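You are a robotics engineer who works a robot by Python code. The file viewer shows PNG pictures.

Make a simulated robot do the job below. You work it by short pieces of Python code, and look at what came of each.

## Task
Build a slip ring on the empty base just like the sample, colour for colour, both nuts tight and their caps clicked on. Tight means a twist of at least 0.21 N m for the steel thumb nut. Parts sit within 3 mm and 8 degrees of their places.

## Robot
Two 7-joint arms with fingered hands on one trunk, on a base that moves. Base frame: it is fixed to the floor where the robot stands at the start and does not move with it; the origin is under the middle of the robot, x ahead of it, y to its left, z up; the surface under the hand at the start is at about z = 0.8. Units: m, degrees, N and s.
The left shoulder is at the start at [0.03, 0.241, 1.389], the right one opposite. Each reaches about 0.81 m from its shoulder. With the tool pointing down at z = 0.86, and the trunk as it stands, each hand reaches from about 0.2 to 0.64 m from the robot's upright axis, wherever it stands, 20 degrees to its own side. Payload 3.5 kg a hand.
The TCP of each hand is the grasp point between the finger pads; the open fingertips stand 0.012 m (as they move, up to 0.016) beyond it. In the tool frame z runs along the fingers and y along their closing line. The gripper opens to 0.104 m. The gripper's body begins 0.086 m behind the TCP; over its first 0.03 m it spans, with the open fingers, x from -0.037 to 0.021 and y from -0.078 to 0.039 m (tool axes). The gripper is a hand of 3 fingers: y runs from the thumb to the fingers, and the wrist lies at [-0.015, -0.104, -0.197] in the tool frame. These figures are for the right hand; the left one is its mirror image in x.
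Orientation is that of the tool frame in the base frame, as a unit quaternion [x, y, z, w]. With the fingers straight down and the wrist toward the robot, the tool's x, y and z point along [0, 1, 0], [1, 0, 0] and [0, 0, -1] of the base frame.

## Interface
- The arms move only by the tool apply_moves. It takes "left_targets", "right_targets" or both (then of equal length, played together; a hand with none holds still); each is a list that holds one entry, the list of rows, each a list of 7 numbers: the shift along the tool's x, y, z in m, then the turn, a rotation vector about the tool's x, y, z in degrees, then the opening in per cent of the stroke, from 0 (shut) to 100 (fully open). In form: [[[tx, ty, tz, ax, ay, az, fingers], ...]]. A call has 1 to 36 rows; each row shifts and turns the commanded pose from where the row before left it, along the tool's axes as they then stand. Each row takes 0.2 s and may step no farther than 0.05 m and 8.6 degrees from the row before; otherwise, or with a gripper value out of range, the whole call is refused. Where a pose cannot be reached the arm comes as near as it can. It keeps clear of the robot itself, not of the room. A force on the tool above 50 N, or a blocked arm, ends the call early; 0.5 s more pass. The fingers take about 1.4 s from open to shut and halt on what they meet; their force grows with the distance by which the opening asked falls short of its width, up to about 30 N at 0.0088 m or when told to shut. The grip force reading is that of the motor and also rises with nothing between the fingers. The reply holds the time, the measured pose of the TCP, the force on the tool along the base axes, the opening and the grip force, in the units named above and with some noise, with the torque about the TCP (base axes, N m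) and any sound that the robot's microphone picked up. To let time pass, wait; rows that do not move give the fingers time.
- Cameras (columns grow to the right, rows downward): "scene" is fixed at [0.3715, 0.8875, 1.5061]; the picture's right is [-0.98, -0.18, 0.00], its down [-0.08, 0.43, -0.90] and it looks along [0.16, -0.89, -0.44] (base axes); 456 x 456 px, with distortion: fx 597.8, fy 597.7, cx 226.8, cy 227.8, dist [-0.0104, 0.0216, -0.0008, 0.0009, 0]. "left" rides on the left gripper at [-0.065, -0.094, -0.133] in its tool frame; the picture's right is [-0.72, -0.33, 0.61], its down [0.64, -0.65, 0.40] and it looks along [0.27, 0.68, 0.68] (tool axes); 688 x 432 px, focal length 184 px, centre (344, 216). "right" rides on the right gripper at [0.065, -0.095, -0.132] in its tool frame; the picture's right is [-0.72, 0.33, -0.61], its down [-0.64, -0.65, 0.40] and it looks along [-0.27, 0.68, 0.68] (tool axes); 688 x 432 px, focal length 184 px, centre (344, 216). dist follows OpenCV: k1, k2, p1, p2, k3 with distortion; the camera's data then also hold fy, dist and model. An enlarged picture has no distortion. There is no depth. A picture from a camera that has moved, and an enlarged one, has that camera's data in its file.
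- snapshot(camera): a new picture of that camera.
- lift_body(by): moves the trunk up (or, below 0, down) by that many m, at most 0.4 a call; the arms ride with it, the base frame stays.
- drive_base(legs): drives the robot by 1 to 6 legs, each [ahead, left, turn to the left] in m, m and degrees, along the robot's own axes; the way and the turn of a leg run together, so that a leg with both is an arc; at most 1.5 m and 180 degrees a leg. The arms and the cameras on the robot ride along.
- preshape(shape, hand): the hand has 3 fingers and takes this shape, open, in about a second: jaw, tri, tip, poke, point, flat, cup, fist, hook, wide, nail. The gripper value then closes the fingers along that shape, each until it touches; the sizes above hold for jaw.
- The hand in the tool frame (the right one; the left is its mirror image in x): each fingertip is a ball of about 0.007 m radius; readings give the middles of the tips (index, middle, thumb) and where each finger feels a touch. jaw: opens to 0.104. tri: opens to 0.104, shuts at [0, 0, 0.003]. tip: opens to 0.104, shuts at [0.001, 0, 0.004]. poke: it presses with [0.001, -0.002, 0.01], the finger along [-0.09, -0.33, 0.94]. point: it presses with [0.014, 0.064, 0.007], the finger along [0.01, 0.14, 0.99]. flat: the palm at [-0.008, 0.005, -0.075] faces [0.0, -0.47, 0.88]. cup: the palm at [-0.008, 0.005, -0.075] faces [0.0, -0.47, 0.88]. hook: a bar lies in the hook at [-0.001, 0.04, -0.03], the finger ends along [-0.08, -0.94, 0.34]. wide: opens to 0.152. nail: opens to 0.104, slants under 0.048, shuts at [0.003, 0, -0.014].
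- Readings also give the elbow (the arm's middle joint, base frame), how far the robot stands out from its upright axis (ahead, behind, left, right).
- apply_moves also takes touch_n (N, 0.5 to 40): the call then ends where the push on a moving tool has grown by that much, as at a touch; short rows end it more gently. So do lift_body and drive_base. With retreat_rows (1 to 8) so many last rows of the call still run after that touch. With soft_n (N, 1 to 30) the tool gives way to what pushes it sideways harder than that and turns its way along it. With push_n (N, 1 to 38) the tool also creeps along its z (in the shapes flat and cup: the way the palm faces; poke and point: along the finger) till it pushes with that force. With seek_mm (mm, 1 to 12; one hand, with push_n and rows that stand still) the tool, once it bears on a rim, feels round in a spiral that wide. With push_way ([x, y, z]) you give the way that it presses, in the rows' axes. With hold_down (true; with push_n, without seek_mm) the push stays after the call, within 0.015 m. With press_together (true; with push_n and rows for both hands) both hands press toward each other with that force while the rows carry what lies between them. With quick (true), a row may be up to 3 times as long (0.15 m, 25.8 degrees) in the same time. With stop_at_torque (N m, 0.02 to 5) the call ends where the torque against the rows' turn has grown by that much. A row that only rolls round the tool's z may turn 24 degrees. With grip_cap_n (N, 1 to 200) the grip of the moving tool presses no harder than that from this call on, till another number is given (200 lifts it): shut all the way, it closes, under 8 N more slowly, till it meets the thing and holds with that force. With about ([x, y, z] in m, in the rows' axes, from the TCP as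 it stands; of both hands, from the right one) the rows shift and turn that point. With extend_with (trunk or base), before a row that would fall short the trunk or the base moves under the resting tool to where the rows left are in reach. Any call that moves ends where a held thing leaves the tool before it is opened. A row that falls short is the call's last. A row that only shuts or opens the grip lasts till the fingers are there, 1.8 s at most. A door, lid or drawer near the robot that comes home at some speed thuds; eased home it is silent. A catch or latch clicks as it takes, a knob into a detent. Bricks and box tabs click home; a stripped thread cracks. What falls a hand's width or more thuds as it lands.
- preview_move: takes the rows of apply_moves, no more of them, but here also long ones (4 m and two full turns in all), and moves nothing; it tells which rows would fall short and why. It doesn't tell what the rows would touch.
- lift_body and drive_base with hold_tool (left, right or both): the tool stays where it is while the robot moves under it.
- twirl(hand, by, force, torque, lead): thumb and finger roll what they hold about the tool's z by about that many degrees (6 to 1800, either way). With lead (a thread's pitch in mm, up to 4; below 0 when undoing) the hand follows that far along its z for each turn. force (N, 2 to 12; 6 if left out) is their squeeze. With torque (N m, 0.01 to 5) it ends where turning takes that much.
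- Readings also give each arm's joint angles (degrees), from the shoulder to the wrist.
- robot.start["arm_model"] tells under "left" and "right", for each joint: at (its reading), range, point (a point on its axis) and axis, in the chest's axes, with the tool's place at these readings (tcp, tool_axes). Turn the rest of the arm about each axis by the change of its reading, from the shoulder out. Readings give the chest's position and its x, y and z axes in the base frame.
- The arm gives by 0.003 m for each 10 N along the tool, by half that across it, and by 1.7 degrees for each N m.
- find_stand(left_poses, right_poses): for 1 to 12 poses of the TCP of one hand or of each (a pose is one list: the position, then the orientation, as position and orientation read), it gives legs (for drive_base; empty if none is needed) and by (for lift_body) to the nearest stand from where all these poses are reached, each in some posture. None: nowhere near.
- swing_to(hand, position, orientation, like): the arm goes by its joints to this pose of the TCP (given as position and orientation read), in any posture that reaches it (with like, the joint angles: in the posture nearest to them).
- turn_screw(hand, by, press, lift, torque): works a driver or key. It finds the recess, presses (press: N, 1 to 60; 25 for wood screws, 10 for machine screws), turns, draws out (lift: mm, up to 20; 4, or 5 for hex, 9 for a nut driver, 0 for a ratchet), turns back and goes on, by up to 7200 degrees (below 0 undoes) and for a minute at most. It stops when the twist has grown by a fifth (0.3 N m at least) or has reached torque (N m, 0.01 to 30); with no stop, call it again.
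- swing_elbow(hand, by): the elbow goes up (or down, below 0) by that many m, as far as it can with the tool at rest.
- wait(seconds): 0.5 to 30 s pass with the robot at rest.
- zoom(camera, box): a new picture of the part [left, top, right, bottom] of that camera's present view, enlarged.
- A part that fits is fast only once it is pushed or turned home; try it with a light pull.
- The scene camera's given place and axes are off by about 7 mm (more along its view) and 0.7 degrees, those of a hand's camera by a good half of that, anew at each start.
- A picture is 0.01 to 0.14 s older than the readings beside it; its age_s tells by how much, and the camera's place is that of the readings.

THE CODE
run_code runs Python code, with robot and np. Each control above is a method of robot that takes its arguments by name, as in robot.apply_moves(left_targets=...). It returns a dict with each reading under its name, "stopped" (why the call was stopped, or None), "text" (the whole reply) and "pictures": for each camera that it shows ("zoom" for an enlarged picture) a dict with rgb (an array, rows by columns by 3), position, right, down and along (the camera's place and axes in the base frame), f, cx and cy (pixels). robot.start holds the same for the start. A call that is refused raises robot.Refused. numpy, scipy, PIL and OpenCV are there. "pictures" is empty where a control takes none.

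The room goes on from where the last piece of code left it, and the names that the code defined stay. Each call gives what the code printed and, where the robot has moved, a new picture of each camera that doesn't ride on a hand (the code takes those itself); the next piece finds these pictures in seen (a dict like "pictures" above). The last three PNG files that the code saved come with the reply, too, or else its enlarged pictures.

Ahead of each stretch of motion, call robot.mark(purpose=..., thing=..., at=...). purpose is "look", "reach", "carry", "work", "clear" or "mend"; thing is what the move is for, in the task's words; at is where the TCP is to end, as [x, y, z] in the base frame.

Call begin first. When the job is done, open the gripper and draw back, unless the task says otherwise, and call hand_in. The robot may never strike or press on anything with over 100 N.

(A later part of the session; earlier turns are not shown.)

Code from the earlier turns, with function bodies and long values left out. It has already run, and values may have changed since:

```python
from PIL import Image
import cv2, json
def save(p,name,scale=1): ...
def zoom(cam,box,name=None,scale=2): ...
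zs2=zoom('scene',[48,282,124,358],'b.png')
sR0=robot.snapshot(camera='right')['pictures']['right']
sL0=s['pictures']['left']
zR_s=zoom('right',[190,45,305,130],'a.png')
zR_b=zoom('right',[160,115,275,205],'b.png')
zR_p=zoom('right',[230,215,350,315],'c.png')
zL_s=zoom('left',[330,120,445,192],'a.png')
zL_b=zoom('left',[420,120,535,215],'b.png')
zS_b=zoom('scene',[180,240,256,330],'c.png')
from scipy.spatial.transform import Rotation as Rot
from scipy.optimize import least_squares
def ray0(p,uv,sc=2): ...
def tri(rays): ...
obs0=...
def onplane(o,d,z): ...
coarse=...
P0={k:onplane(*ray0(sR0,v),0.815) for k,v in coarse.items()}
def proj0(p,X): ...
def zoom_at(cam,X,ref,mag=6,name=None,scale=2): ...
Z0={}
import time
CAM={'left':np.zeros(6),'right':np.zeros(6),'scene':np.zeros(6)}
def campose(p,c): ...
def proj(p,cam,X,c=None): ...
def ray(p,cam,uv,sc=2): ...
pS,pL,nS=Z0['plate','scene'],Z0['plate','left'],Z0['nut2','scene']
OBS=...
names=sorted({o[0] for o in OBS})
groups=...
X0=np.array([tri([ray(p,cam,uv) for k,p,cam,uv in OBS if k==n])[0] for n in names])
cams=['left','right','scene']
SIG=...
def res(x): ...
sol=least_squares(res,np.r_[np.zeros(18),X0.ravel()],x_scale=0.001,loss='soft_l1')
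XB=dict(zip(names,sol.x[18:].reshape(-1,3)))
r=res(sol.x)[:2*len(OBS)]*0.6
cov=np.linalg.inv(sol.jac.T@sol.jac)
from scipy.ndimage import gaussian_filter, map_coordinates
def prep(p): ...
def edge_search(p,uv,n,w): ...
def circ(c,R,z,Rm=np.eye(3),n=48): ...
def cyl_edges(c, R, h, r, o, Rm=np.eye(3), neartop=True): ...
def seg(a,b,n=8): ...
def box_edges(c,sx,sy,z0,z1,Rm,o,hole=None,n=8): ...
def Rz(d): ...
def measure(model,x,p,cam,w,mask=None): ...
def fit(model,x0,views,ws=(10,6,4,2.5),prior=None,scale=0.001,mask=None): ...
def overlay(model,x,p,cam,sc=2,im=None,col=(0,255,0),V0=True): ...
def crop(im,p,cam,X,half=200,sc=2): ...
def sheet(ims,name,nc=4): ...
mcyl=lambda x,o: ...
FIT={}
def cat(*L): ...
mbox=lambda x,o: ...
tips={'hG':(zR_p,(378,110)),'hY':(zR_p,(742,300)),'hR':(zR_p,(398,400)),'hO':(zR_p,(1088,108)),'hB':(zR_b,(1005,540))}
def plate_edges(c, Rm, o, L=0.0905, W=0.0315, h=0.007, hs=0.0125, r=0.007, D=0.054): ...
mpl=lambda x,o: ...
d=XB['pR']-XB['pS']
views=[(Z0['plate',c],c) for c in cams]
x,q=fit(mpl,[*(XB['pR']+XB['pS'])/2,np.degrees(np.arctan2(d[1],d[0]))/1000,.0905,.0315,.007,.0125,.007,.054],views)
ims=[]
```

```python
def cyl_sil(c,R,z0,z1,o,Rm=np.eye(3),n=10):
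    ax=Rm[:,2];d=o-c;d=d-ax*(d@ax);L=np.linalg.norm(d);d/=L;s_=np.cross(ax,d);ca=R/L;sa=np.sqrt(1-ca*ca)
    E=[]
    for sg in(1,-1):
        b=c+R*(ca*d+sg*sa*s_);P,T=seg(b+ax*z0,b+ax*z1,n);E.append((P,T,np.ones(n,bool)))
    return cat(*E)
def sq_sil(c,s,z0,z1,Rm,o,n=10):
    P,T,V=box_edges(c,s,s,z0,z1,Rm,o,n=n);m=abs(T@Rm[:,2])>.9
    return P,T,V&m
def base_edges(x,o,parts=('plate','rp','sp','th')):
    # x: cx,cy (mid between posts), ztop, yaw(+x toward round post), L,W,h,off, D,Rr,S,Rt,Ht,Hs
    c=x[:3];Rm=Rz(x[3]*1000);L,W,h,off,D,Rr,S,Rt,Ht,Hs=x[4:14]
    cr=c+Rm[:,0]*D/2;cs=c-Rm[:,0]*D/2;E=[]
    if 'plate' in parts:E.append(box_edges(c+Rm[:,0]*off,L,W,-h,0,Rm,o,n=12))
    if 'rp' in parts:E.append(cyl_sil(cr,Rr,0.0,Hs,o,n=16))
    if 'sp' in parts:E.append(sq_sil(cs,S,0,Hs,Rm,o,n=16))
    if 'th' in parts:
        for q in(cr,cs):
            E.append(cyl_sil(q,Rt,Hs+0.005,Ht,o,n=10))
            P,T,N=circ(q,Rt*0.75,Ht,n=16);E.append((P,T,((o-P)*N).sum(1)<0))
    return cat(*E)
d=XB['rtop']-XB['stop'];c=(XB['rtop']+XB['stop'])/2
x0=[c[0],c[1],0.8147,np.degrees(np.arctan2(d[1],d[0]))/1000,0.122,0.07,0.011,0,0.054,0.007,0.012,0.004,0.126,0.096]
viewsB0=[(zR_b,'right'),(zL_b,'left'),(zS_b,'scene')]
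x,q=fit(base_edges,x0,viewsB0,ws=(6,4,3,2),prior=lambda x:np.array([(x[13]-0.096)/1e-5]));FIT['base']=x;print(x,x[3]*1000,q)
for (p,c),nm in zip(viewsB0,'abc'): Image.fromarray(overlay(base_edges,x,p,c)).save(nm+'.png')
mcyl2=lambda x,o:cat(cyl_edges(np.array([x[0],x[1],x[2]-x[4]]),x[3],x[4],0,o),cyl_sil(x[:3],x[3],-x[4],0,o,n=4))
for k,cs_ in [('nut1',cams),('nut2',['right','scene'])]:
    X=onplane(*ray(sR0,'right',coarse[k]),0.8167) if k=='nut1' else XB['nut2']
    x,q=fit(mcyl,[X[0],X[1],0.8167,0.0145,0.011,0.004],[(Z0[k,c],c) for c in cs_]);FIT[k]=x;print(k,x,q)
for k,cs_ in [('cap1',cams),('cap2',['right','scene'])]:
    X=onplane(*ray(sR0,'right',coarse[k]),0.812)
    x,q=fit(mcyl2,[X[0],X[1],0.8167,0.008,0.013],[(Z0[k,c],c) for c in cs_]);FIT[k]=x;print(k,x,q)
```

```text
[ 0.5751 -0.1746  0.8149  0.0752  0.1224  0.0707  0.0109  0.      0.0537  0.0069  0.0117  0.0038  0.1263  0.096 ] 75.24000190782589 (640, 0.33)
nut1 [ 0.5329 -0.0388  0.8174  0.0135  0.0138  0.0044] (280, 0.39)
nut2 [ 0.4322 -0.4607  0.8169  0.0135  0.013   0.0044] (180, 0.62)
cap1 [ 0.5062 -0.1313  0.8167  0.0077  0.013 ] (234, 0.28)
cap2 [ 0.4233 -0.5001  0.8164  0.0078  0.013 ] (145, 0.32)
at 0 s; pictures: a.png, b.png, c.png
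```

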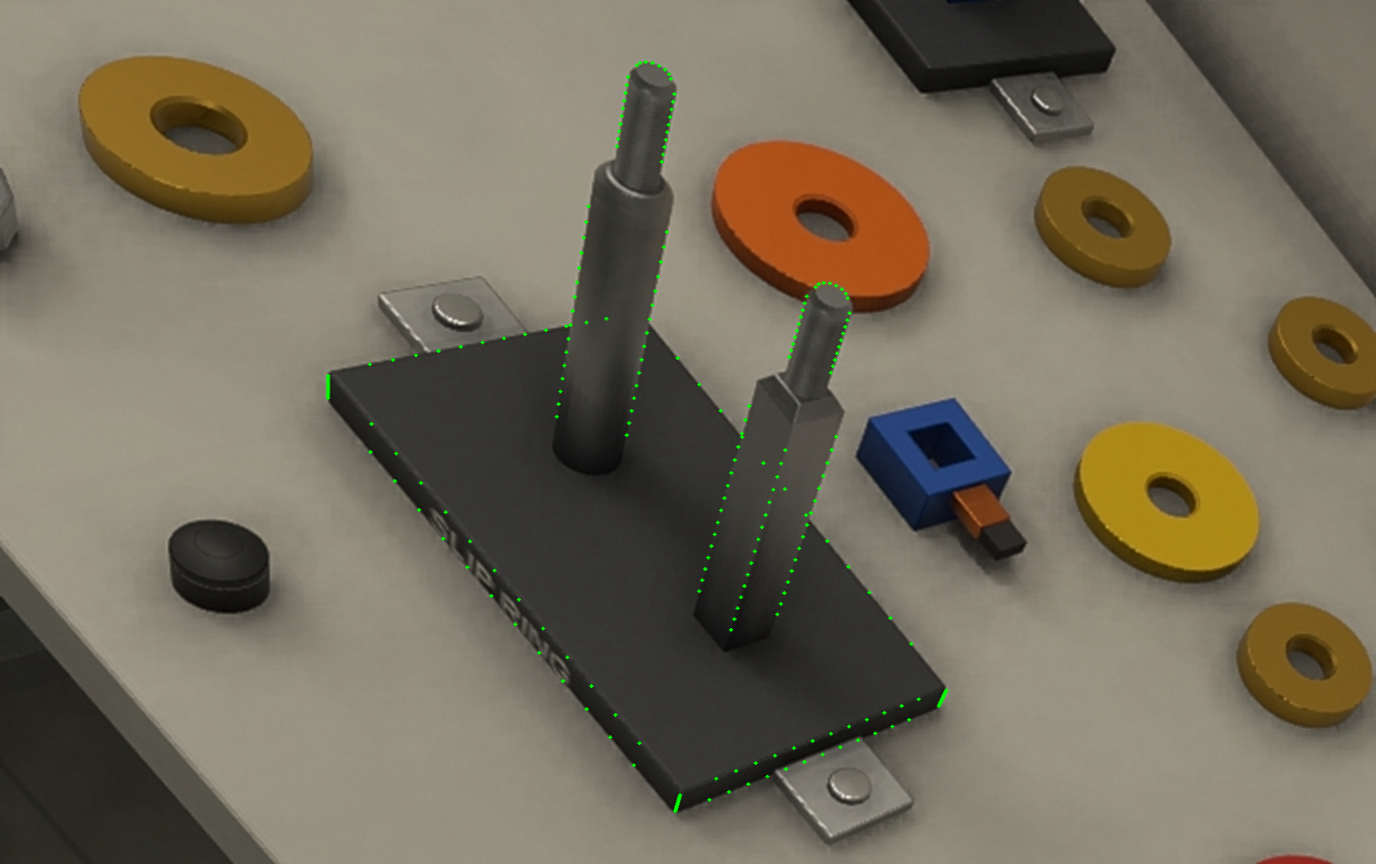

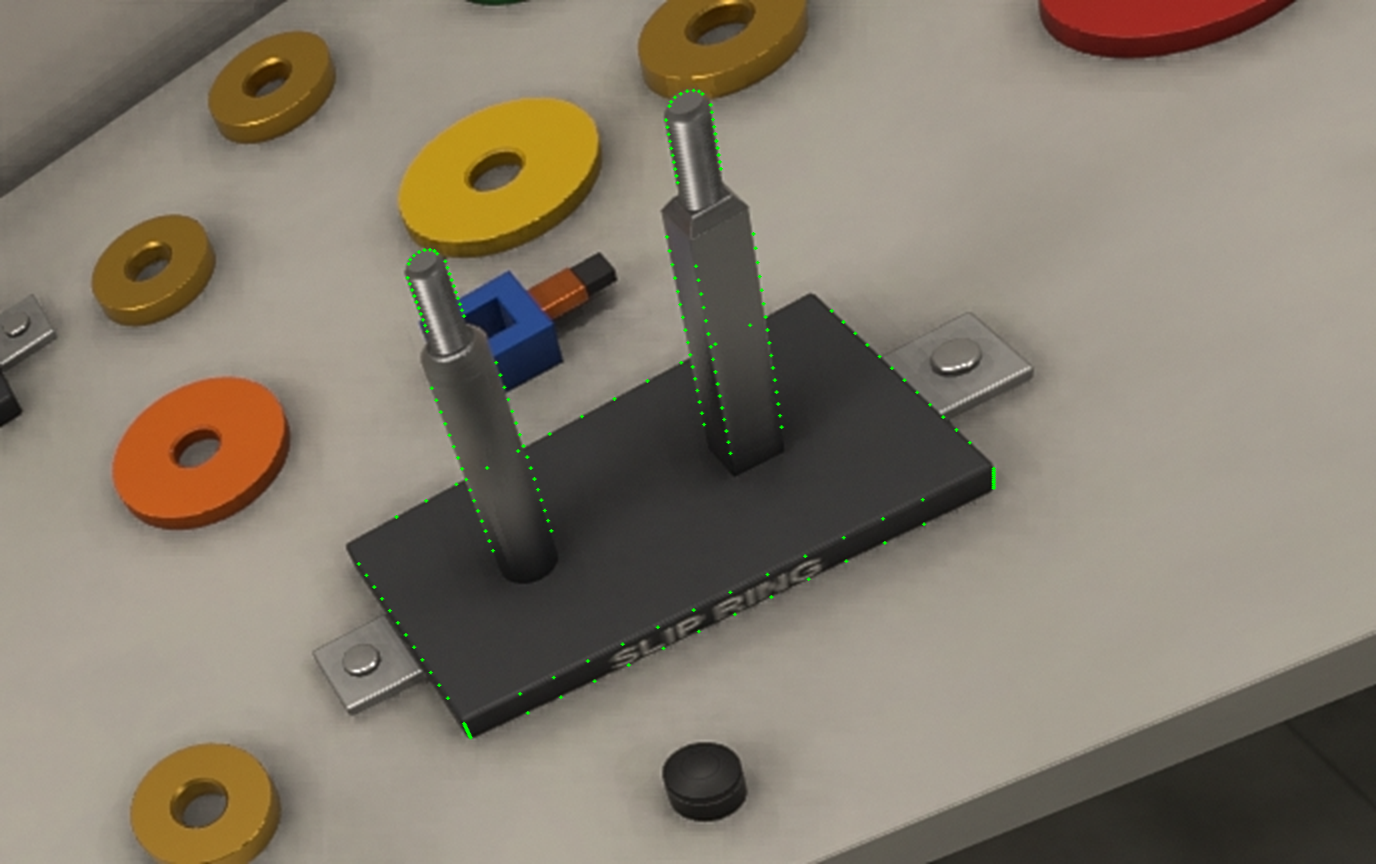

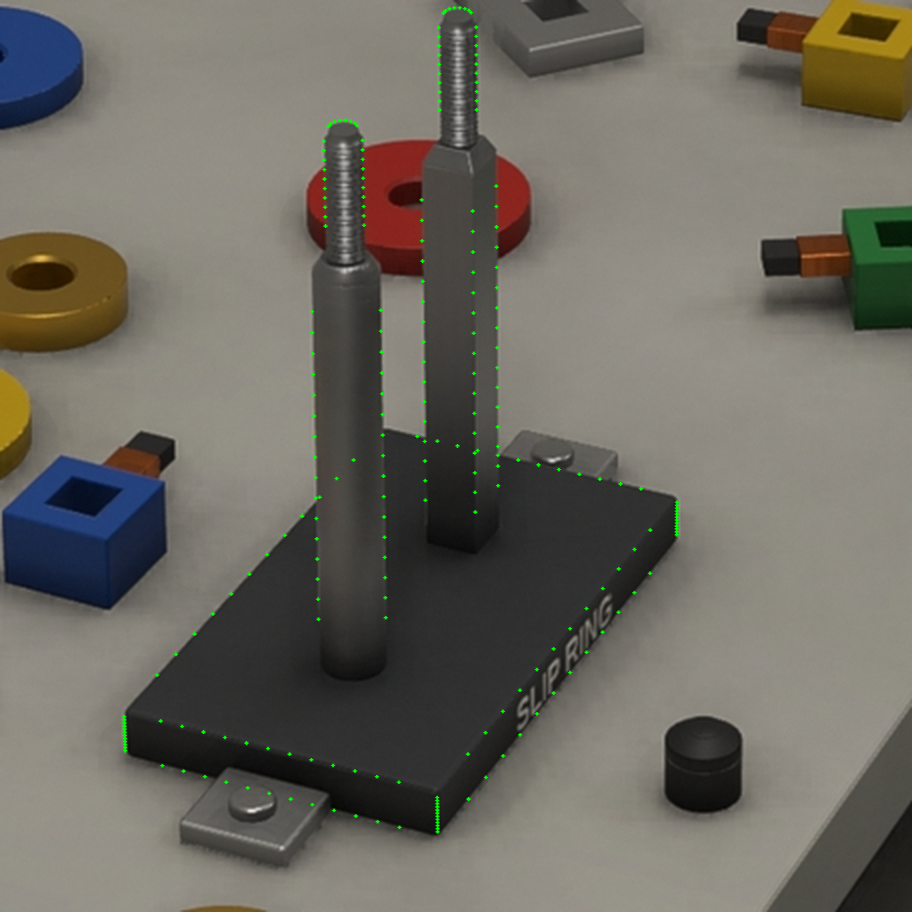

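```python
TH=FIT['base'][3]*1000-90
U=Rz(TH)[:,0];Vv=Rz(TH)[:,1]
uv_=lambda X:np.array([X@U,X@Vv,X[2]])
ZT=0.8036
for k in FIT: print(k,uv_(FIT[k][:3]))
print('table corners')
for cam,p,pts in [('right',sR0,[(20,27),(428,98),(580,672),(722,478),(560,262)]),('left',sL0,[(697,546),(671,380),(1196,20),(1000,140)])]:
    for q in pts: print(cam,q,uv_(onplane(*ray(p,cam,q),ZT)))
print('robot base rim')
for z in(0.1,0.2):
  for cam,p,pts in [('right',sR0,[(5,570),(80,585),(140,620),(163,680),(140,750),(90,820)]),('left',sL0,[(1003,800),(1015,740),(1060,697),(1130,687),(1250,715),(1370,775)])]:
    print(z,cam,[onplane(*ray(p,cam,q),z)[:2].round(3).tolist() for q in pts])
print('legs')
for cam,p,pts in [('right',sR0,[(262,418),(110,425),(400,735),(470,620)]),('left',sL0,[(1190,485),(862,660)])]:
    for q in pts: print(cam,q,uv_(onplane(*ray(p,cam,q),0)))
zoom('right',[0,140,330,432],'a.png');zoom('left',[340,150,688,432],'b.png');zoom('scene',[130,230,456,456],'c.png')
```

```text
dO [0.7019 0.0588 0.8112]
dY [ 0.7377 -0.0518  0.811 ]
dG [ 0.8243 -0.1059  0.8111]
dB [ 0.8088 -0.2092  0.8111]
dR [ 0.6776 -0.19    0.8108]
rA [0.5795 0.107  0.8136]
rB [0.7855 0.0413 0.8131]
rC [ 0.8314 -0.0206  0.813 ]
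rD [ 0.7391 -0.1158  0.813 ]
rE [ 0.5889 -0.3628  0.813 ]
hG [ 0.5584 -0.2019  0.8213]
hY [ 0.6043 -0.2958  0.8213]
hR [ 0.5378 -0.2842  0.8213]
hO [ 0.8229 -0.3384  0.8215]
hB [ 0.6776 -0.0218  0.8215]
plate [ 0.7078 -0.3099  0.8112]
base [ 0.6007 -0.0224  0.8149]
nut1 [0.5252 0.0982 0.8174]
nut2 [ 0.5353 -0.3354  0.8169]
cap1 [0.523  0.002  0.8167]
cap2 [ 0.5367 -0.3757  0.8164]
table corners
right (20, 27) [0.4976 0.383  0.8036]
right (428, 98) [0.8722 0.3902 0.8036]
right (580, 672) [ 0.4985 -0.4292  0.8036]
right (722, 478) [ 0.8716 -0.4198  0.8036]
right (560, 262) [0.8823 0.0598 0.8036]
left (697, 546) [0.4983 0.3846 0.8036]
left (671, 380) [0.8617 0.3861 0.8036]
left (1196, 20) [ 0.8618 -0.4303  0.8036]
left (1000, 140) [ 0.8884 -0.2429  0.8036]
robot base rim
0.1 right [[0.203, 0.139], [0.222, 0.06], [0.214, -0.041], [0.161, -0.141], [0.083, -0.2], [0.006, -0.225]]
0.1 left [[0.133, 0.206], [0.199, 0.116], [0.227, -0.006], [0.201, -0.112], [0.119, -0.212], [0.028, -0.256]]
0.2 right [[0.212, 0.097], [0.229, 0.025], [0.222, -0.068], [0.173, -0.159], [0.102, -0.212], [0.032, -0.235]]
0.2 left [[0.148, 0.187], [0.208, 0.105], [0.234, -0.006], [0.21, -0.103], [0.135, -0.194], [0.052, -0.234]]
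legs
right (262, 418) [0.5352 0.3406 0.    ]
right (110, 425) [ 0.3442  0.4281 -0.    ]
right (400, 735) [ 0.3425 -0.4738  0.    ]
right (470, 620) [ 0.5784 -0.3838  0.    ]
left (1190, 485) [ 0.5417 -0.3839  0.    ]
left (862, 660) [0.3466 0.4316 0.    ]
at 0 s; pictures: a.png, b.png, c.png
```

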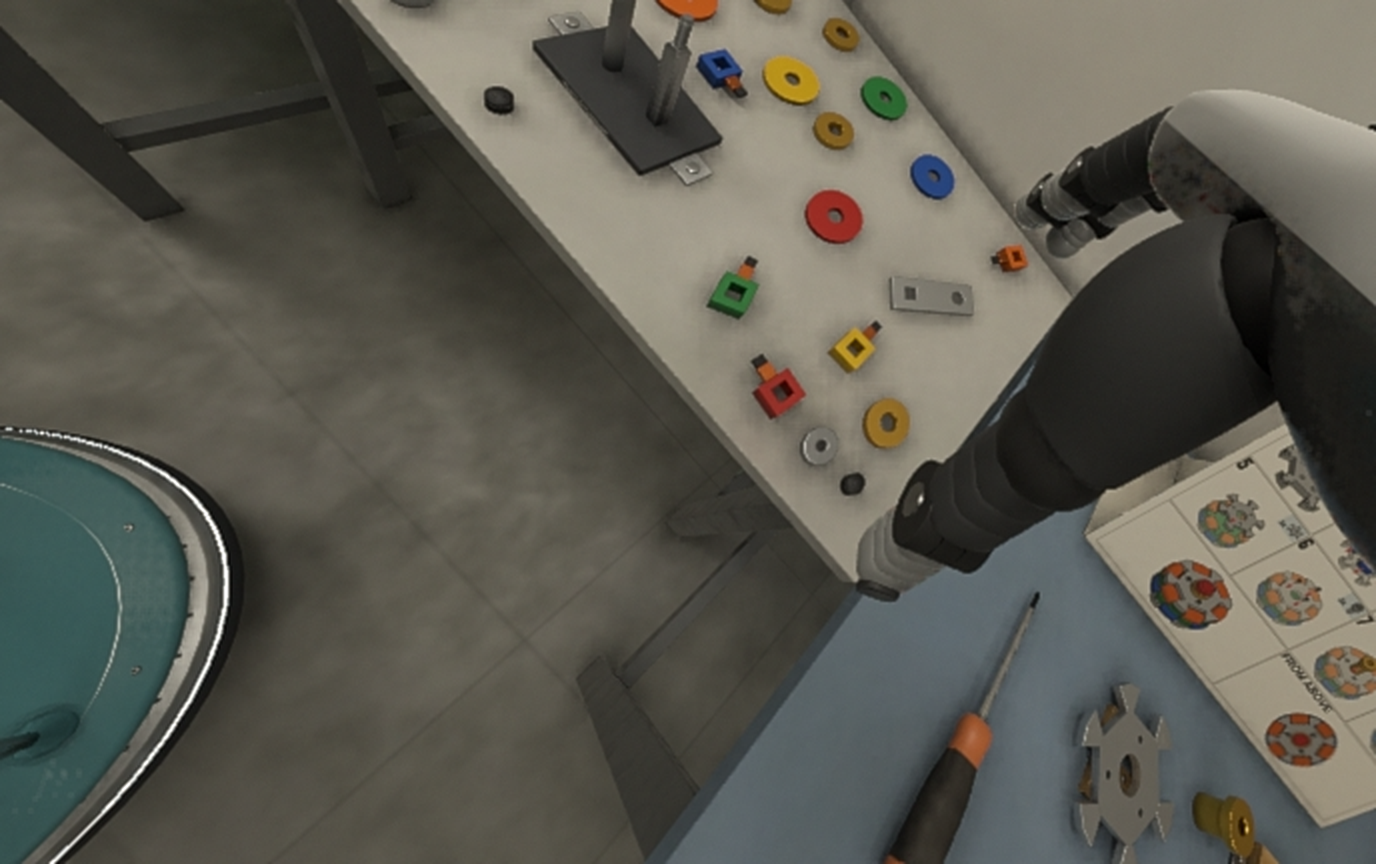

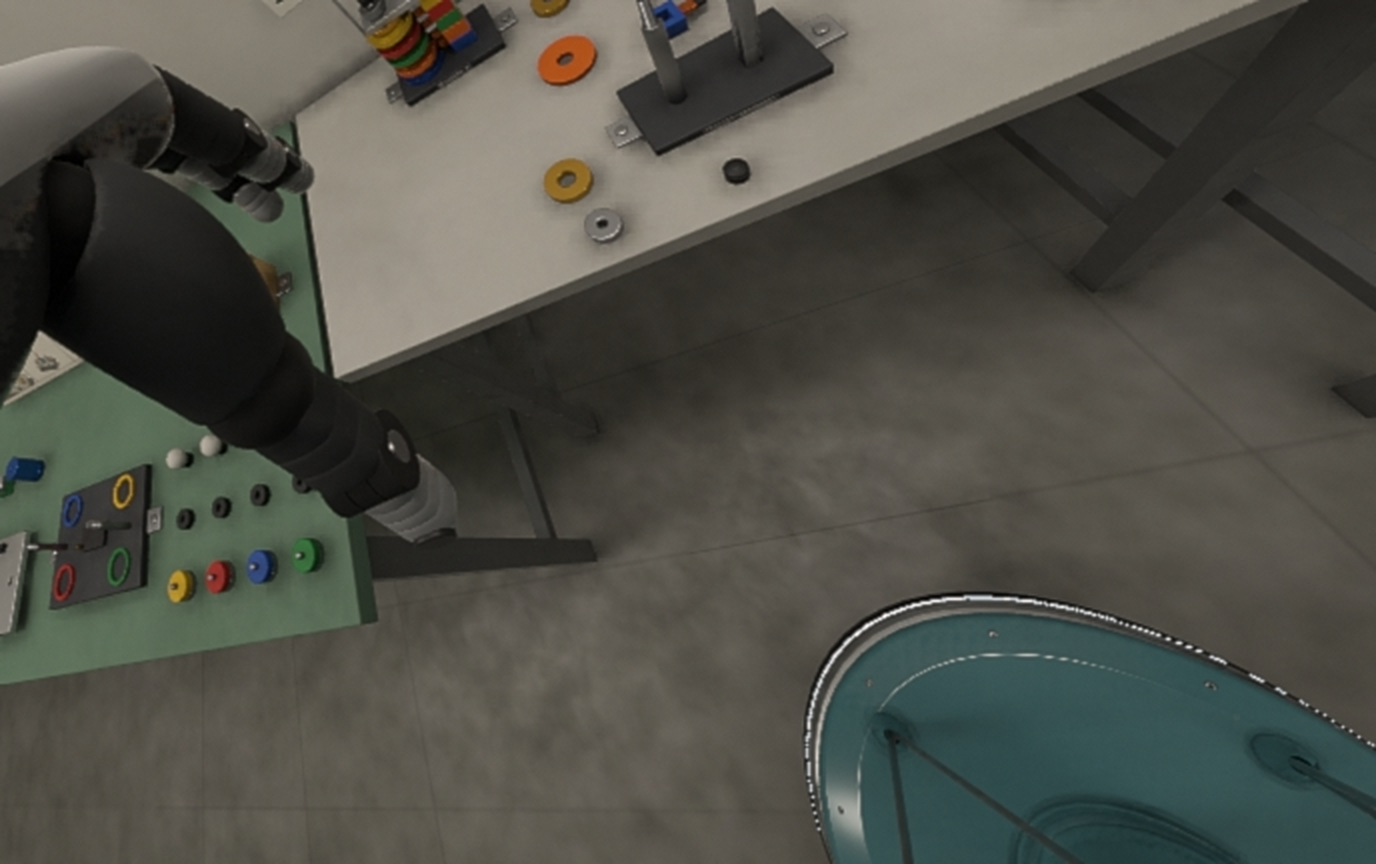

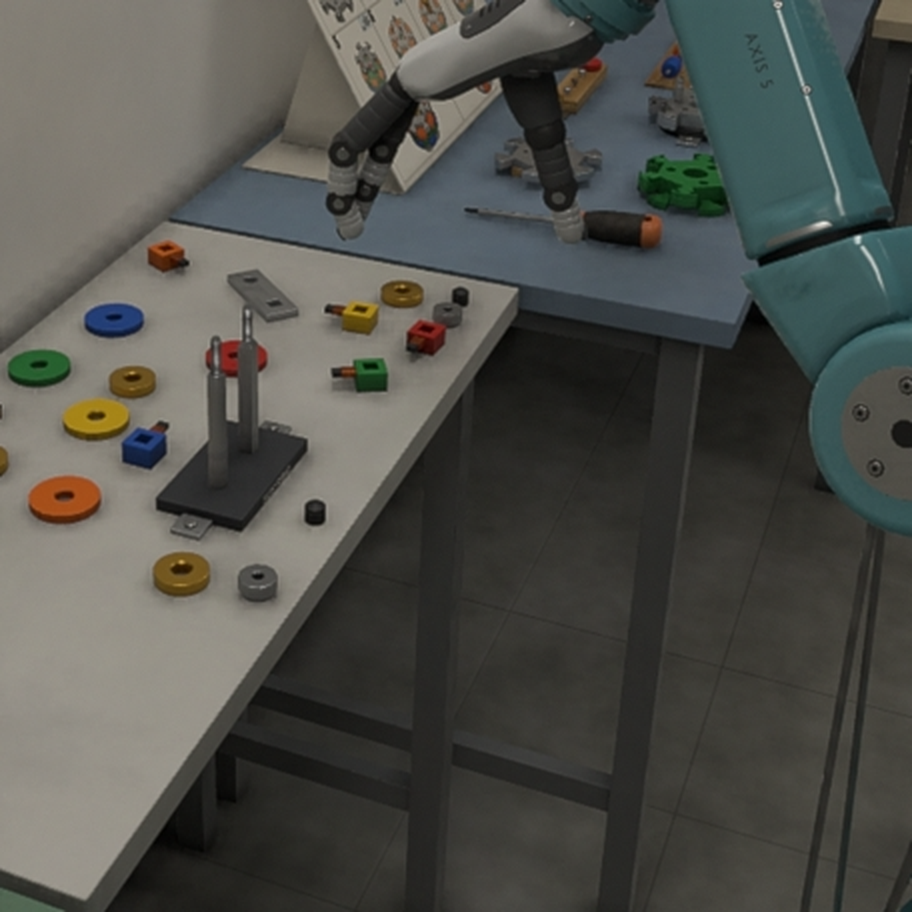

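```python
AM=robot.start['arm_model']
def rotm(a,t):
    K=np.array([[0,-a[2],a[1]],[a[2],0,-a[0]],[-a[1],a[0],0]]);return np.eye(3)+np.sin(t)*K+(1-np.cos(t))*K@K
ARM={}
for h in('left','right'):
    m=AM[h];ax=np.array(m['axis']);ax/=np.linalg.norm(ax,axis=1)[:,None]
    Rt=np.array(m['tool_axes']).T;u_,_,v_=np.linalg.svd(Rt)
    ARM[h]=dict(q0=np.array(m['at']),lo=np.array(m['range'])[:,0],hi=np.array(m['range'])[:,1],pt=np.array(m['point']),ax=ax,tcp=np.array(m['tcp']),R=u_@v_)
def fk(h,q):
    A=ARM[h];R=np.eye(3);t=np.zeros(3);P=[];Ax=[]
    for i in range(7):
        P.append(R@A['pt'][i]+t);Ax.append(R@A['ax'][i])
        Ri=rotm(A['ax'][i],np.radians(q[i]-A['q0'][i]));t=t+R@(A['pt'][i]-Ri@A['pt'][i]);R=R@Ri
    return R@A['tcp']+t,R@A['R'],np.array(P),np.array(Ax)
def ik(h,p,R,q,it=60,center=0.15):
    A=ARM[h];q=np.array(q,float);mid=(A['lo']+A['hi'])/2;rg=(A['hi']-A['lo'])/2
    for k in range(it):
        pp,RR,P,Ax=fk(h,q)
        e=np.r_[p-pp,0.2*Rot.from_matrix(R@RR.T).as_rotvec()]
        J=np.vstack([np.cross(Ax,pp-P).T,0.2*Ax.T])
        Ji=J.T@np.linalg.inv(J@J.T+1e-4*np.eye(6))
        g=-((q-mid)/rg)**5*(center if k<it-8 else 0)
        dq=Ji@e+(np.eye(7)-Ji@J)@g
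        dq*=min(1,0.4/(abs(dq).max()+1e-9))
        q=np.clip(q+np.degrees(dq),A['lo'],A['hi'])
    pp,RR,P,Ax=fk(h,q)
    err=np.linalg.norm(np.r_[p-pp,0.2*Rot.from_matrix(R@RR.T).as_rotvec()])
    return q,err,np.minimum(q-A['lo'],A['hi']-q).min(),P
def toolR(yaw,tilt=0):
    # yaw: heading of tool y in the base frame; z down; tilt about tool y
    y=Rz(yaw)[:,0];z=np.array([0,0,-1.]);R=np.stack([np.cross(y,z),y,z],1)
    return R@rotm(np.array([0,1.,0]),np.radians(tilt))
W=lambda u,v,z:U*u+Vv*v+np.array([0,0,z])
def chest(u0,v0,hd,dz):
    Rb=Rz(TH+hd);return W(u0,v0,0)+Rb@np.array([0.006,0,1.3895+dz]),Rb@rotm(np.array([0,1.,0]),0.0273)
seeds={'right':[[20,30,0,90,0,-30,0],[40,60,30,70,60,-60,0],[60,70,50,70,-60,60,90],[40,30,40,70,100,-60,-100]]}
seeds['left']=[[a[0],a[1],a[2],a[3],a[4],a[5],a[6]] for a in seeds['right']]
def best_ik(h,st,p,R):
    c,Rc=chest(*st);out=[ik(h,Rc.T@(p-c),Rc.T@R,s_,40) for s_ in seeds[h]]
    out.sort(key=lambda o:(o[1]>0.001,-o[2] if o[1]<=0.001 else o[1]));return out[0]
# check the model, and the mirror convention
for h in('left','right'):
    print(h,fk(h,[0,0,0,2,0,0,0])[2].round(3).tolist(),fk(h,[0,0,0,2,0,0,0])[3].round(2).tolist())
t=time.time()
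for st in [(0.22,-0.05,0,-0.15),(0.28,-0.05,0,-0.15),(0.30,-0.12,0,-0.15),(0.30,0.05,0,-0.15),(0.30,-0.05,0,-0.25)]:
    for h in('left','right'):
        for tl in(0,30,-30):
            q,e,m,P=best_ik(h,st,W(0.678,-0.022,0.82),toolR(TH+178,tl));print(st,h,tl,round(e,3),round(m),q.round())
print(time.time()-t)
```

```text
left [[0.02, 0.174, 0.0], [0.02, 0.24, 0.0], [0.02, 0.24, -0.09], [0.049, 0.24, -0.302], [0.023, 0.24, -0.392], [0.03, 0.24, -0.581], [0.032, 0.241, -0.636]] [[0.0, -1.0, 0.0], [1.0, 0.0, 0.0], [-0.0, 0.0, 1.0], [0.0, -1.0, 0.0], [-0.03, 0.0, 1.0], [-0.0, -1.0, 0.0], [-0.03, 0.0, 1.0]]
right [[0.02, -0.174, 0.0], [0.02, -0.24, 0.0], [0.02, -0.241, -0.091], [0.049, -0.241, -0.302], [0.023, -0.241, -0.392], [0.03, -0.241, -0.581], [0.032, -0.241, -0.636]] [[0.0, -1.0, 0.0], [-1.0, 0.0, 0.0], [-0.0, -0.0, -1.0], [0.0, -1.0, 0.0], [0.03, -0.0, -1.0], [-0.0, -1.0, 0.0], [0.03, 0.0, -1.0]]
(0.22, -0.05, 0, -0.15) left 0 0.038 0 [  69.  -21.  -63.    2.   65. -102. -159.]
(0.22, -0.05, 0, -0.15) left 30 0.019 5 [ 66.  -9. -57.   7. -98. 101.   2.]
(0.22, -0.05, 0, -0.15) left -30 0.164 0 [  64.  -22.   51.   10.  -71. -113.  172.]
(0.22, -0.05, 0, -0.15) right 0 0.056 11 [  70.  -12.  -90.   25.  100.  -98. -139.]
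(0.22, -0.05, 0, -0.15) right 30 0.103 5 [  64.  -15.  -76.   33.   66. -110. -118.]
(0.22, -0.05, 0, -0.15) right -30 0.026 4 [  65.  -15.  -47.    6. -106.   96.    8.]
(0.28, -0.05, 0, -0.15) left 0 0.0 13 [ 65.  -9. -84.  32. -89. 102.  39.]
(0.28, -0.05, 0, -0.15) left 30 0.0 31 [ 68.  10. -97.  49. -57.  84.  19.]
(0.28, -0.05, 0, -0.15) left -30 0.162 0 [  61.  -23.   56.   10.  -75. -111.  172.]
(0.28, -0.05, 0, -0.15) right 0 0.013 6 [  66.  -17.  -86.   22.   94.  -99. -138.]
(0.28, -0.05, 0, -0.15) right 30 0.119 0 [  65.  -23.  -81.    7.   69. -111. -126.]
(0.28, -0.05, 0, -0.15) right -30 0.0 25 [ 68.   2. -99.  43. -54.  80.  23.]
(0.3, -0.12, 0, -0.15) left 0 0.0 17 [ 65.  11. -89.  60. -83.  98.  48.]
(0.3, -0.12, 0, -0.15) left 30 0.0 31 [ 66.  24. -94.  64. -61.  84.  20.]
(0.3, -0.12, 0, -0.15) left -30 0.168 0 [  43.  -23.   32.   45.  -73. -115.  172.]
(0.3, -0.12, 0, -0.15) right 0 0.059 4 [  60.  -19.  -65.   26.   71. -101. -130.]
(0.3, -0.12, 0, -0.15) right 30 0.177 0 [  64.  -23.  -80.    9.   70. -109. -118.]
(0.3, -0.12, 0, -0.15) right -30 0.0 13 [  67.  -10. -102.   35.  -51.   78.   25.]
(0.3, 0.05, 0, -0.15) left 0 0.025 2 [  61.  -21.  -67.   25.   72. -103. -136.]
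(0.3, 0.05, 0, -0.15) left 30 0.0 17 [  67.   -6. -100.   38.  -54.   81.   22.]
(0.3, 0.05, 0, -0.15) left -30 0.262 0 [  56.  -23.   52.   20.  -74. -114.  172.]
(0.3, 0.05, 0, -0.15) right 0 0.0 20 [  67.    7.  -92.   56.  101.  -95. -129.]
(0.3, 0.05, 0, -0.15) right 30 0.012 2 [  63.  -18.  -88.   21.   77. -113. -125.]
(0.3, 0.05, 0, -0.15) right -30 0.0 35 [ 66.  22. -95.  65. -60.  80.  25.]
(0.3, -0.05, 0, -0.25) left 0 0.0 15 [ 79.   4. -95.  63. -67. 100.  58.]
(0.3, -0.05, 0, -0.25) left 30 0.0 32 [ 78.  20. -96.  74. -53.  83.  35.]
(0.3, -0.05, 0, -0.25) left -30 0.331 0 [  42.  -23.   19.   63.  -91. -115.  172.]
(0.3, -0.05, 0, -0.25) right 0 0.0 14 [ 77.  -7. -90.  50. -70. 101.  60.]
(0.3, -0.05, 0, -0.25) right 30 0.044 0 [  74.  -23.  -88.   25.   89. -115. -113.]
(0.3, -0.05, 0, -0.25) right -30 0.0 35 [  81.   12. -101.   70.  -48.   75.   38.]
2.8401718139648438
at 0 s; pictures: none, as the robot has not moved
```

```python
def wrap(a): return (a+180)%360-180
tasks=[]
for k in ['hB','hO','hG','hY','hR']:
    tasks.append((k,FIT[k][:3]*[1,1,0]+[0,0,0.82],[wrap(FIT[k][3]*1000-90-TH)]))
tasks.append(('plate',FIT['plate'][:3],[wrap(FIT['plate'][3]*1000-90-TH)]))
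tasks.append(('plate2',FIT['plate'][:3],[wrap(FIT['plate'][3]*1000+90-TH)]))
tasks.append(('pl180',W(0.6,-0.022,0.92),[180]))
for k in ['dO','dG','dB','rA','rB','rC','rE','nut1','cap1','cap2']:
    tasks.append((k,FIT[k][:3],[0,45]))
tasks+=[('rp_lo',W(0.6,0.005,0.88),[0]),('rp_hi',W(0.6,0.005,0.97),[0]),('sp_hi',W(0.6,-0.05,0.97),[0])]
print([t[0] for t in tasks])
for st in [(0.30,0.05,0,-0.15),(0.30,0.05,0,-0.22),(0.27,0.05,0,-0.2),(0.27,0.10,0,-0.2),(0.30,0.10,0,-0.15),(0.30,0.0,0,-0.2),(0.27,0.0,15,-0.2),(0.25,0.05,15,-0.2),(0.30,0.08,-15,-0.2)]:
    out=[]
    for k,p,yaws in tasks:
        o=[]
        for yw in yaws:
            q,e,m,P=best_ik('right',st,p,toolR(TH+yw));o.append(str(round(m)) if e<0.001 else 'X')
        out.append(k+':'+'/'.join(o))
    print(st,' '.join(out))
```

```text
['hB', 'hO', 'hG', 'hY', 'hR', 'plate', 'plate2', 'pl180', 'dO', 'dG', 'dB', 'rA', 'rB', 'rC', 'rE', 'nut1', 'cap1', 'cap2', 'rp_lo', 'rp_hi', 'sp_hi']
(0.3, 0.05, 0, -0.15) hB:20 hO:35 hG:12 hY:15 hR:7 plate:8 plate2:53 pl180:22 dO:22/34 dG:36/49 dB:45/62 rA:15/29 rB:23/33 rC:28/37 rE:23/39 nut1:16/22 cap1:15/11 cap2:19/34 rp_lo:13 rp_hi:5 sp_hi:X
(0.3, 0.05, 0, -0.22) hB:17 hO:41 hG:1 hY:9 hR:X plate:2 plate2:44 pl180:21 dO:18/36 dG:35/50 dB:38/53 rA:11/21 rB:27/35 rC:32/40 rE:13/29 nut1:11/12 cap1:4/X cap2:9/25 rp_lo:6 rp_hi:3 sp_hi:X
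(0.27, 0.05, 0, -0.2) hB:14 hO:27 hG:8 hY:11 hR:1 plate:6 plate2:53 pl180:19 dO:23/35 dG:39/48 dB:43/55 rA:14/27 rB:25/32 rC:30/37 rE:19/36 nut1:13/18 cap1:9/6 cap2:14/31 rp_lo:12 rp_hi:8 sp_hi:0
(0.27, 0.1, 0, -0.2) hB:15 hO:X hG:6 hY:13 hR:7 plate:10 plate2:58 pl180:18 dO:25/40 dG:43/53 dB:46/55 rA:19/21 rB:30/39 rC:35/43 rE:27/40 nut1:17/11 cap1:3/3 cap2:23/35 rp_lo:6 rp_hi:1 sp_hi:X
(0.3, 0.1, 0, -0.15) hB:21 hO:X hG:10 hY:17 hR:12 plate:12 plate2:61 pl180:21 dO:26/41 dG:40/55 dB:48/62 rA:20/24 rB:28/39 rC:33/44 rE:30/41 nut1:22/15 cap1:9/7 cap2:27/36 rp_lo:7 rp_hi:X sp_hi:X
(0.3, 0.0, 0, -0.2) hB:17 hO:47 hG:8 hY:8 hR:X plate:0 plate2:40 pl180:22 dO:17/29 dG:35/45 dB:38/53 rA:8/22 rB:20/28 rC:26/33 rE:9/24 nut1:7/21 cap1:15/8 cap2:4/19 rp_lo:9 rp_hi:11 sp_hi:2
(0.27, 0.0, 15, -0.2) hB:20 hO:52 hG:2 hY:8 hR:X plate:2 plate2:35 pl180:22 dO:19/36 dG:33/51 dB:37/49 rA:12/25 rB:27/41 rC:32/47 rE:7/22 nut1:10/18 cap1:10/3 cap2:4/18 rp_lo:10 rp_hi:5 sp_hi:X
(0.25, 0.05, 15, -0.2) hB:18 hO:44 hG:1 hY:10 hR:X plate:9 plate2:44 pl180:19 dO:22/34 dG:37/55 dB:42/57 rA:17/19 rB:29/46 rC:35/51 rE:16/33 nut1:15/11 cap1:4/X cap2:13/29 rp_lo:4 rp_hi:X sp_hi:X
(0.3, 0.08, -15, -0.2) hB:10 hO:X hG:12 hY:12 hR:9 plate:5 plate2:52 pl180:18 dO:19/29 dG:30/35 dB:40/46 rA:13/28 rB:18/24 rC:21/24 rE:29/47 nut1:14/18 cap1:9/9 cap2:23/41 rp_lo:13 rp_hi:9 sp_hi:4
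at 0 s; pictures: none, as the robot has not moved
```

```python
seeds['right']=[[20,30,0,90,0,-30,0],[40,60,30,70,60,-60,0],[60,70,50,70,-60,60,90],[40,30,40,70,100,-60,-100],[60,10,-90,60,100,-95,-130],[20,20,-30,110,0,-90,30],[30,70,-20,110,40,-70,0]]
tk=[t for t in tasks if t[0] in('hB','hO','hG','hY','hR','plate','plate2','pl180','dG','rA','rC','rE','nut1','cap1','rp_lo','rp_hi','sp_hi')]
for st in [(0.30,0.05,0,-0.10),(0.32,0.05,0,-0.08),(0.30,0.03,0,-0.12),(0.26,0.05,0,-0.15),(0.26,0.05,0,-0.12),(0.28,0.05,-15,-0.12),(0.33,0.05,-15,-0.08),(0.22,0.0,0,-0.12),(0.2,0.0,0,-0.18),(0.24,0.02,0,-0.08)]:
    out=[]
    for k,p,yaws in tk:
        o=[]
        for yw in yaws:
            q,e,m,P=best_ik('right',st,p,toolR(TH+yw));o.append(str(round(m)) if e<0.001 else 'X')
        out.append(k+':'+'/'.join(o))
    print(st,' '.join(out))
def pose7(p,R): return [float(a) for a in np.r_[p,Rot.from_matrix(R).as_quat()]]
print(robot.find_stand(right_poses=[pose7(p,toolR(TH+y[0])) for k,p,y in tasks if k in('hB','hO','hY','hR','plate','dG','rA','rC','nut1','cap1','rp_lo','sp_hi')])['text'])
```

```text
(0.3, 0.05, 0, -0.1) hB:23 hO:X hG:21 hY:19 hR:16 plate:12 plate2:62 pl180:24 dG:48/54 rA:23/38 rC:34/43 rE:32/45 nut1:25/31 cap1:24/20 rp_lo:20 rp_hi:9 sp_hi:2
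(0.32, 0.05, 0, -0.08) hB:24 hO:9 hG:23 hY:21 hR:19 plate:13 plate2:62 pl180:26 dG:47/55 rA:23/37 rC:34/44 rE:34/49 nut1:25/33 cap1:27/23 rp_lo:21 rp_hi:9 sp_hi:1
(0.3, 0.03, 0, -0.12) hB:21 hO:31 hG:18 hY:17 hR:11 plate:9 plate2:56 pl180:23 dG:47/54 rA:19/35 rC:33/42 rE:26/40 nut1:21/30 cap1:23/18 rp_lo:20 rp_hi:10 sp_hi:2
(0.26, 0.05, 0, -0.15) hB:15 hO:X hG:17 hY:14 hR:11 plate:10 plate2:63 pl180:19 dG:49/52 rA:22/36 rC:35/40 rE:28/45 nut1:22/27 cap1:18/15 rp_lo:19 rp_hi:6 sp_hi:4
(0.26, 0.05, 0, -0.12) hB:X hO:X hG:22 hY:18 hR:16 plate:13 plate2:66 pl180:20 dG:46/49 rA:22/38 rC:32/37 rE:33/50 nut1:24/32 cap1:23/21 rp_lo:23 rp_hi:10 sp_hi:6
(0.28, 0.05, -15, -0.12) hB:X hO:X hG:23 hY:18 hR:22 plate:X plate2:60 pl180:17 dG:27/20 rA:16/28 rC:11/X rE:40/58 nut1:20/33 cap1:28/27 rp_lo:25 rp_hi:11 sp_hi:14
(0.33, 0.05, -15, -0.08) hB:X hO:X hG:28 hY:22 hR:24 plate:13 plate2:66 pl180:21 dG:31/32 rA:19/30 rC:18/20 rE:40/56 nut1:23/35 cap1:30/28 rp_lo:28 rp_hi:16 sp_hi:9
(0.22, 0.0, 0, -0.12) hB:X hO:X hG:19 hY:15 hR:18 plate:17 plate2:68 pl180:16 dG:33/22 rA:14/29 rC:8/X rE:33/49 nut1:16/31 cap1:29/31 rp_lo:23 rp_hi:10 sp_hi:12
(0.2, 0.0, 0, -0.18) hB:X hO:X hG:12 hY:10 hR:11 plate:10 plate2:69 pl180:13 dG:35/30 rA:15/30 rC:16/X rE:27/43 nut1:15/32 cap1:22/25 rp_lo:16 rp_hi:15 sp_hi:16
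(0.24, 0.02, 0, -0.08) hB:X hO:X hG:24 hY:20 hR:25 plate:13 plate2:63 pl180:19 dG:34/21 rA:17/31 rC:15/X rE:40/56 nut1:20/34 cap1:34/34 rp_lo:28 rp_hi:16 sp_hi:17
legs: [[0.225, -0.15, 0.0], [0.0, 0.0, 15.0]]
by: -0.1
at 0 s; pictures: scene
```

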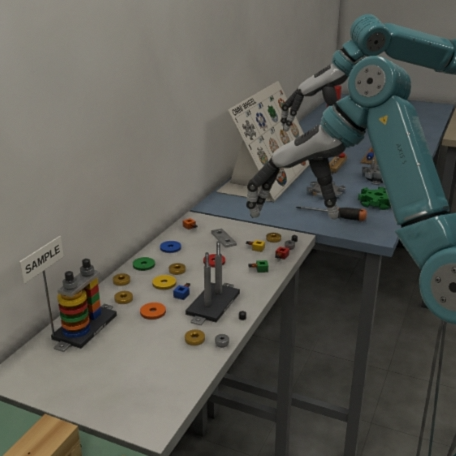

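```python
tk=[t for t in tk if t[0]!='plate2']
for st in [(0.31,0.0,0,-0.10),(0.31,-0.03,0,-0.10),(0.32,-0.03,0,-0.06),(0.32,0.0,0,-0.07),(0.31,-0.06,0,-0.08),(0.31,-0.06,8,-0.08),(0.31,0.0,-6,-0.10)]:
    out=[]
    for k,p,yaws in tk:
        o=[]
        for yw in yaws:
            q,e,m,P=best_ik('right',st,p,toolR(TH+yw));o.append(str(round(m)) if e<0.001 else 'X')
        out.append(k+':'+'/'.join(o))
    print(st,' '.join(out))
st=(0.31,-0.02,0,-0.09)
for k,p,yaws in tk:
    q,e,m,P=best_ik('right',st,p,toolR(TH+yaws[0]));c,Rc=chest(*st);print(k,round(e,4),q.round(),uv_(c+Rc@P[3]))
seeds['left']=[[-30,30,0,100,0,-30,0],[-20,40,20,110,20,-60,0],robot.start['left_joint angles']]
for p,yw in [(W(0.40,0.30,0.80),0),(W(0.40,0.32,0.82),-30),(W(0.42,0.28,0.86),0),(W(0.38,0.28,0.76),-20),(W(0.42,0.40,0.90),-30)]:
    q,e,m,P=best_ik('left',st,p,toolR(TH+yw));c,Rc=chest(*st);print(uv_(p),yw,round(e,4),round(m),q.round(),uv_(c+Rc@P[3]),uv_(c+Rc@P[5]))
```

```text
(0.31, 0.0, 0, -0.1) hB:16 hO:40 hG:22 hY:17 hR:13 plate:8 pl180:25 dG:41/50 rA:15/29 rC:27/37 rE:25/38 nut1:17/31 cap1:30/24 rp_lo:23 rp_hi:12 sp_hi:7
(0.31, -0.03, 0, -0.1) hB:2 hO:46 hG:19 hY:15 hR:12 plate:6 pl180:24 dG:36/46 rA:10/24 rC:22/32 rE:22/34 nut1:12/26 cap1:27/28 rp_lo:21 rp_hi:10 sp_hi:12
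(0.32, -0.03, 0, -0.06) hB:X hO:37 hG:22 hY:18 hR:20 plate:9 pl180:26 dG:33/43 rA:10/23 rC:19/28 rE:30/41 nut1:12/26 cap1:28/35 rp_lo:26 rp_hi:14 sp_hi:15
(0.32, 0.0, 0, -0.07) hB:12 hO:34 hG:25 hY:20 hR:19 plate:10 pl180:26 dG:38/48 rA:15/28 rC:25/35 rE:30/43 nut1:17/31 cap1:33/29 rp_lo:27 rp_hi:16 sp_hi:9
(0.31, -0.06, 0, -0.08) hB:X hO:45 hG:19 hY:14 hR:16 plate:6 pl180:21 dG:30/39 rA:4/18 rC:14/23 rE:25/35 nut1:7/21 cap1:23/36 rp_lo:20 rp_hi:10 sp_hi:15
(0.31, -0.06, 8, -0.08) hB:11 hO:59 hG:19 hY:15 hR:14 plate:6 pl180:27 dG:35/51 rA:8/23 rC:23/37 rE:22/31 nut1:9/24 cap1:24/33 rp_lo:21 rp_hi:11 sp_hi:14
(0.31, 0.0, -6, -0.1) hB:X hO:14 hG:22 hY:17 hR:15 plate:8 pl180:22 dG:34/40 rA:13/26 rC:20/27 rE:28/41 nut1:16/29 cap1:31/27 rp_lo:22 rp_hi:12 sp_hi:11
hB 0.001 [  59.  -20.  -89.   11.   92.  -93. -147.] [ 0.5675 -0.1306  1.1529]
hO 0.0 [ 47.  36. -55.  43. 101. -56. -80.] [ 0.532  -0.4189  1.1307]
hG 0.0 [-22.  -2. -28. 117. -49. -92.  82.] [ 0.2409 -0.236   1.0123]
hY 0.0 [-10.  -6.  -8. 110. -45. -98.  85.] [ 0.3037 -0.223   1.    ]
hR 0.0 [-24.  55. -37. 130. -17. -59.  75.] [ 0.2744 -0.4969  1.1197]
plate 0.0 [  28.  -15.   17.   65.  -53. -107.  118.] [ 0.4899 -0.1894  1.0478]
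pl180 0.0 [  68.    6.  -94.   80.  103.  -90. -107.] [ 0.6128 -0.2648  1.1757]
dG 0.0 [ 37.  14. -59.  73.   6. -60.  57.] [ 0.5201 -0.3093  1.0632]
rA 0.0 [ 11. -11. -73.  82. -29. -84.  74.] [ 0.393  -0.1757  1.0137]
rC 0.0 [ 42.  -0. -63.  58.   3. -60.  62.] [ 0.5407 -0.2337  1.0772]
rE 0.0 [-24.  63. -25. 119.  -1. -41.  66.] [ 0.2952 -0.5244  1.1556]
nut1 0.0 [  1.  -9. -73.  89. -39. -86.  72.] [ 0.3404 -0.1849  1.0055]
cap1 0.0 [ -7.   6. -66. 108. -39. -83.  64.] [ 0.303  -0.2676  0.9978]
rp_lo 0.0 [  5.   2. -60. 112. -28. -92.  55.] [ 0.3663 -0.2454  0.9978]
rp_hi 0.0 [   1.  -10.  -54.  124.  -36. -103.   36.] [ 0.348  -0.1848  1.0058]
sp_hi 0.0 [  -4.   -5.  -47.  133.  -33. -102.   29.] [ 0.3286 -0.2145  0.9995]
[0.4 0.3 0.8] 0 0.0 16 [-50.  70. -39. 125. -53. -50. 110.] [0.2535 0.4968 1.206 ] [0.2956 0.3151 0.9973]
[0.4  0.32 0.82] -30 0.0 7 [-59.   6.  32. 123.  69. -54. -72.] [0.0895 0.2668 1.129 ] [0.3172 0.3852 1.0173]
[0.42 0.28 0.86] 0 0.0 4 [-41.  80. -50. 140. -46. -62. 108.] [0.2996 0.5136 1.2315] [0.3156 0.2951 1.0573]
[0.38 0.28 0.76] -20 0.0 3 [-63.  47. -13. 115. -51. -14.  76.] [0.158  0.4358 1.1819] [0.287  0.3299 0.9573]
[0.42 0.4  0.9 ] -30 0.0 18 [-47.   7.  56. 126.  76. -81. -68.] [0.1251 0.2828 1.0907] [0.3372 0.4652 1.0973]
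at 0 s; pictures: none, as the robot has not moved
```

```python
def pose(r,h): return np.array(r[h+'_position'],float),Rot.from_quat(r[h+'_orientation']).as_matrix()
def gridview(p,cam,tp,tR,name,sc=2,x=0):
    im=np.array(Image.fromarray(p['rgb']).resize((p['rgb'].shape[1]*sc,p['rgb'].shape[0]*sc),Image.LANCZOS))
    f=lambda q:tuple(int(a) for a in (proj(p,cam,tp+tR@np.array(q))+.5)*sc)
    for y in np.arange(-0.16,0.081,0.02):
        cv2.line(im,f([x,y,0.02]),f([x,y,-0.24]),(255,255,0) if abs(y)<1e-6 else (255,120,120),1);cv2.putText(im,str(round(y*1000)),f([x,y,0.028]),0,0.45,(255,255,255),1)
    for z in np.arange(-0.24,0.021,0.02):
        cv2.line(im,f([x,-0.16,z]),f([x,0.08,z]),(255,255,0) if abs(z)<1e-6 else (255,120,120),1);cv2.putText(im,str(round(z*1000)),f([x,0.095,z]),0,0.45,(255,255,255),1)
    Image.fromarray(im).save(name)
p=zoom('scene',[225,60,405,240]);gridview(p,'scene',*pose(robot.start,'left'),'a.png')
zoom('scene',[265,40,365,140],'b.png')
zoom('right',[280,160,440,360],'c.png')
```

```text
at 0 s; pictures: a.png, b.png, c.png
```

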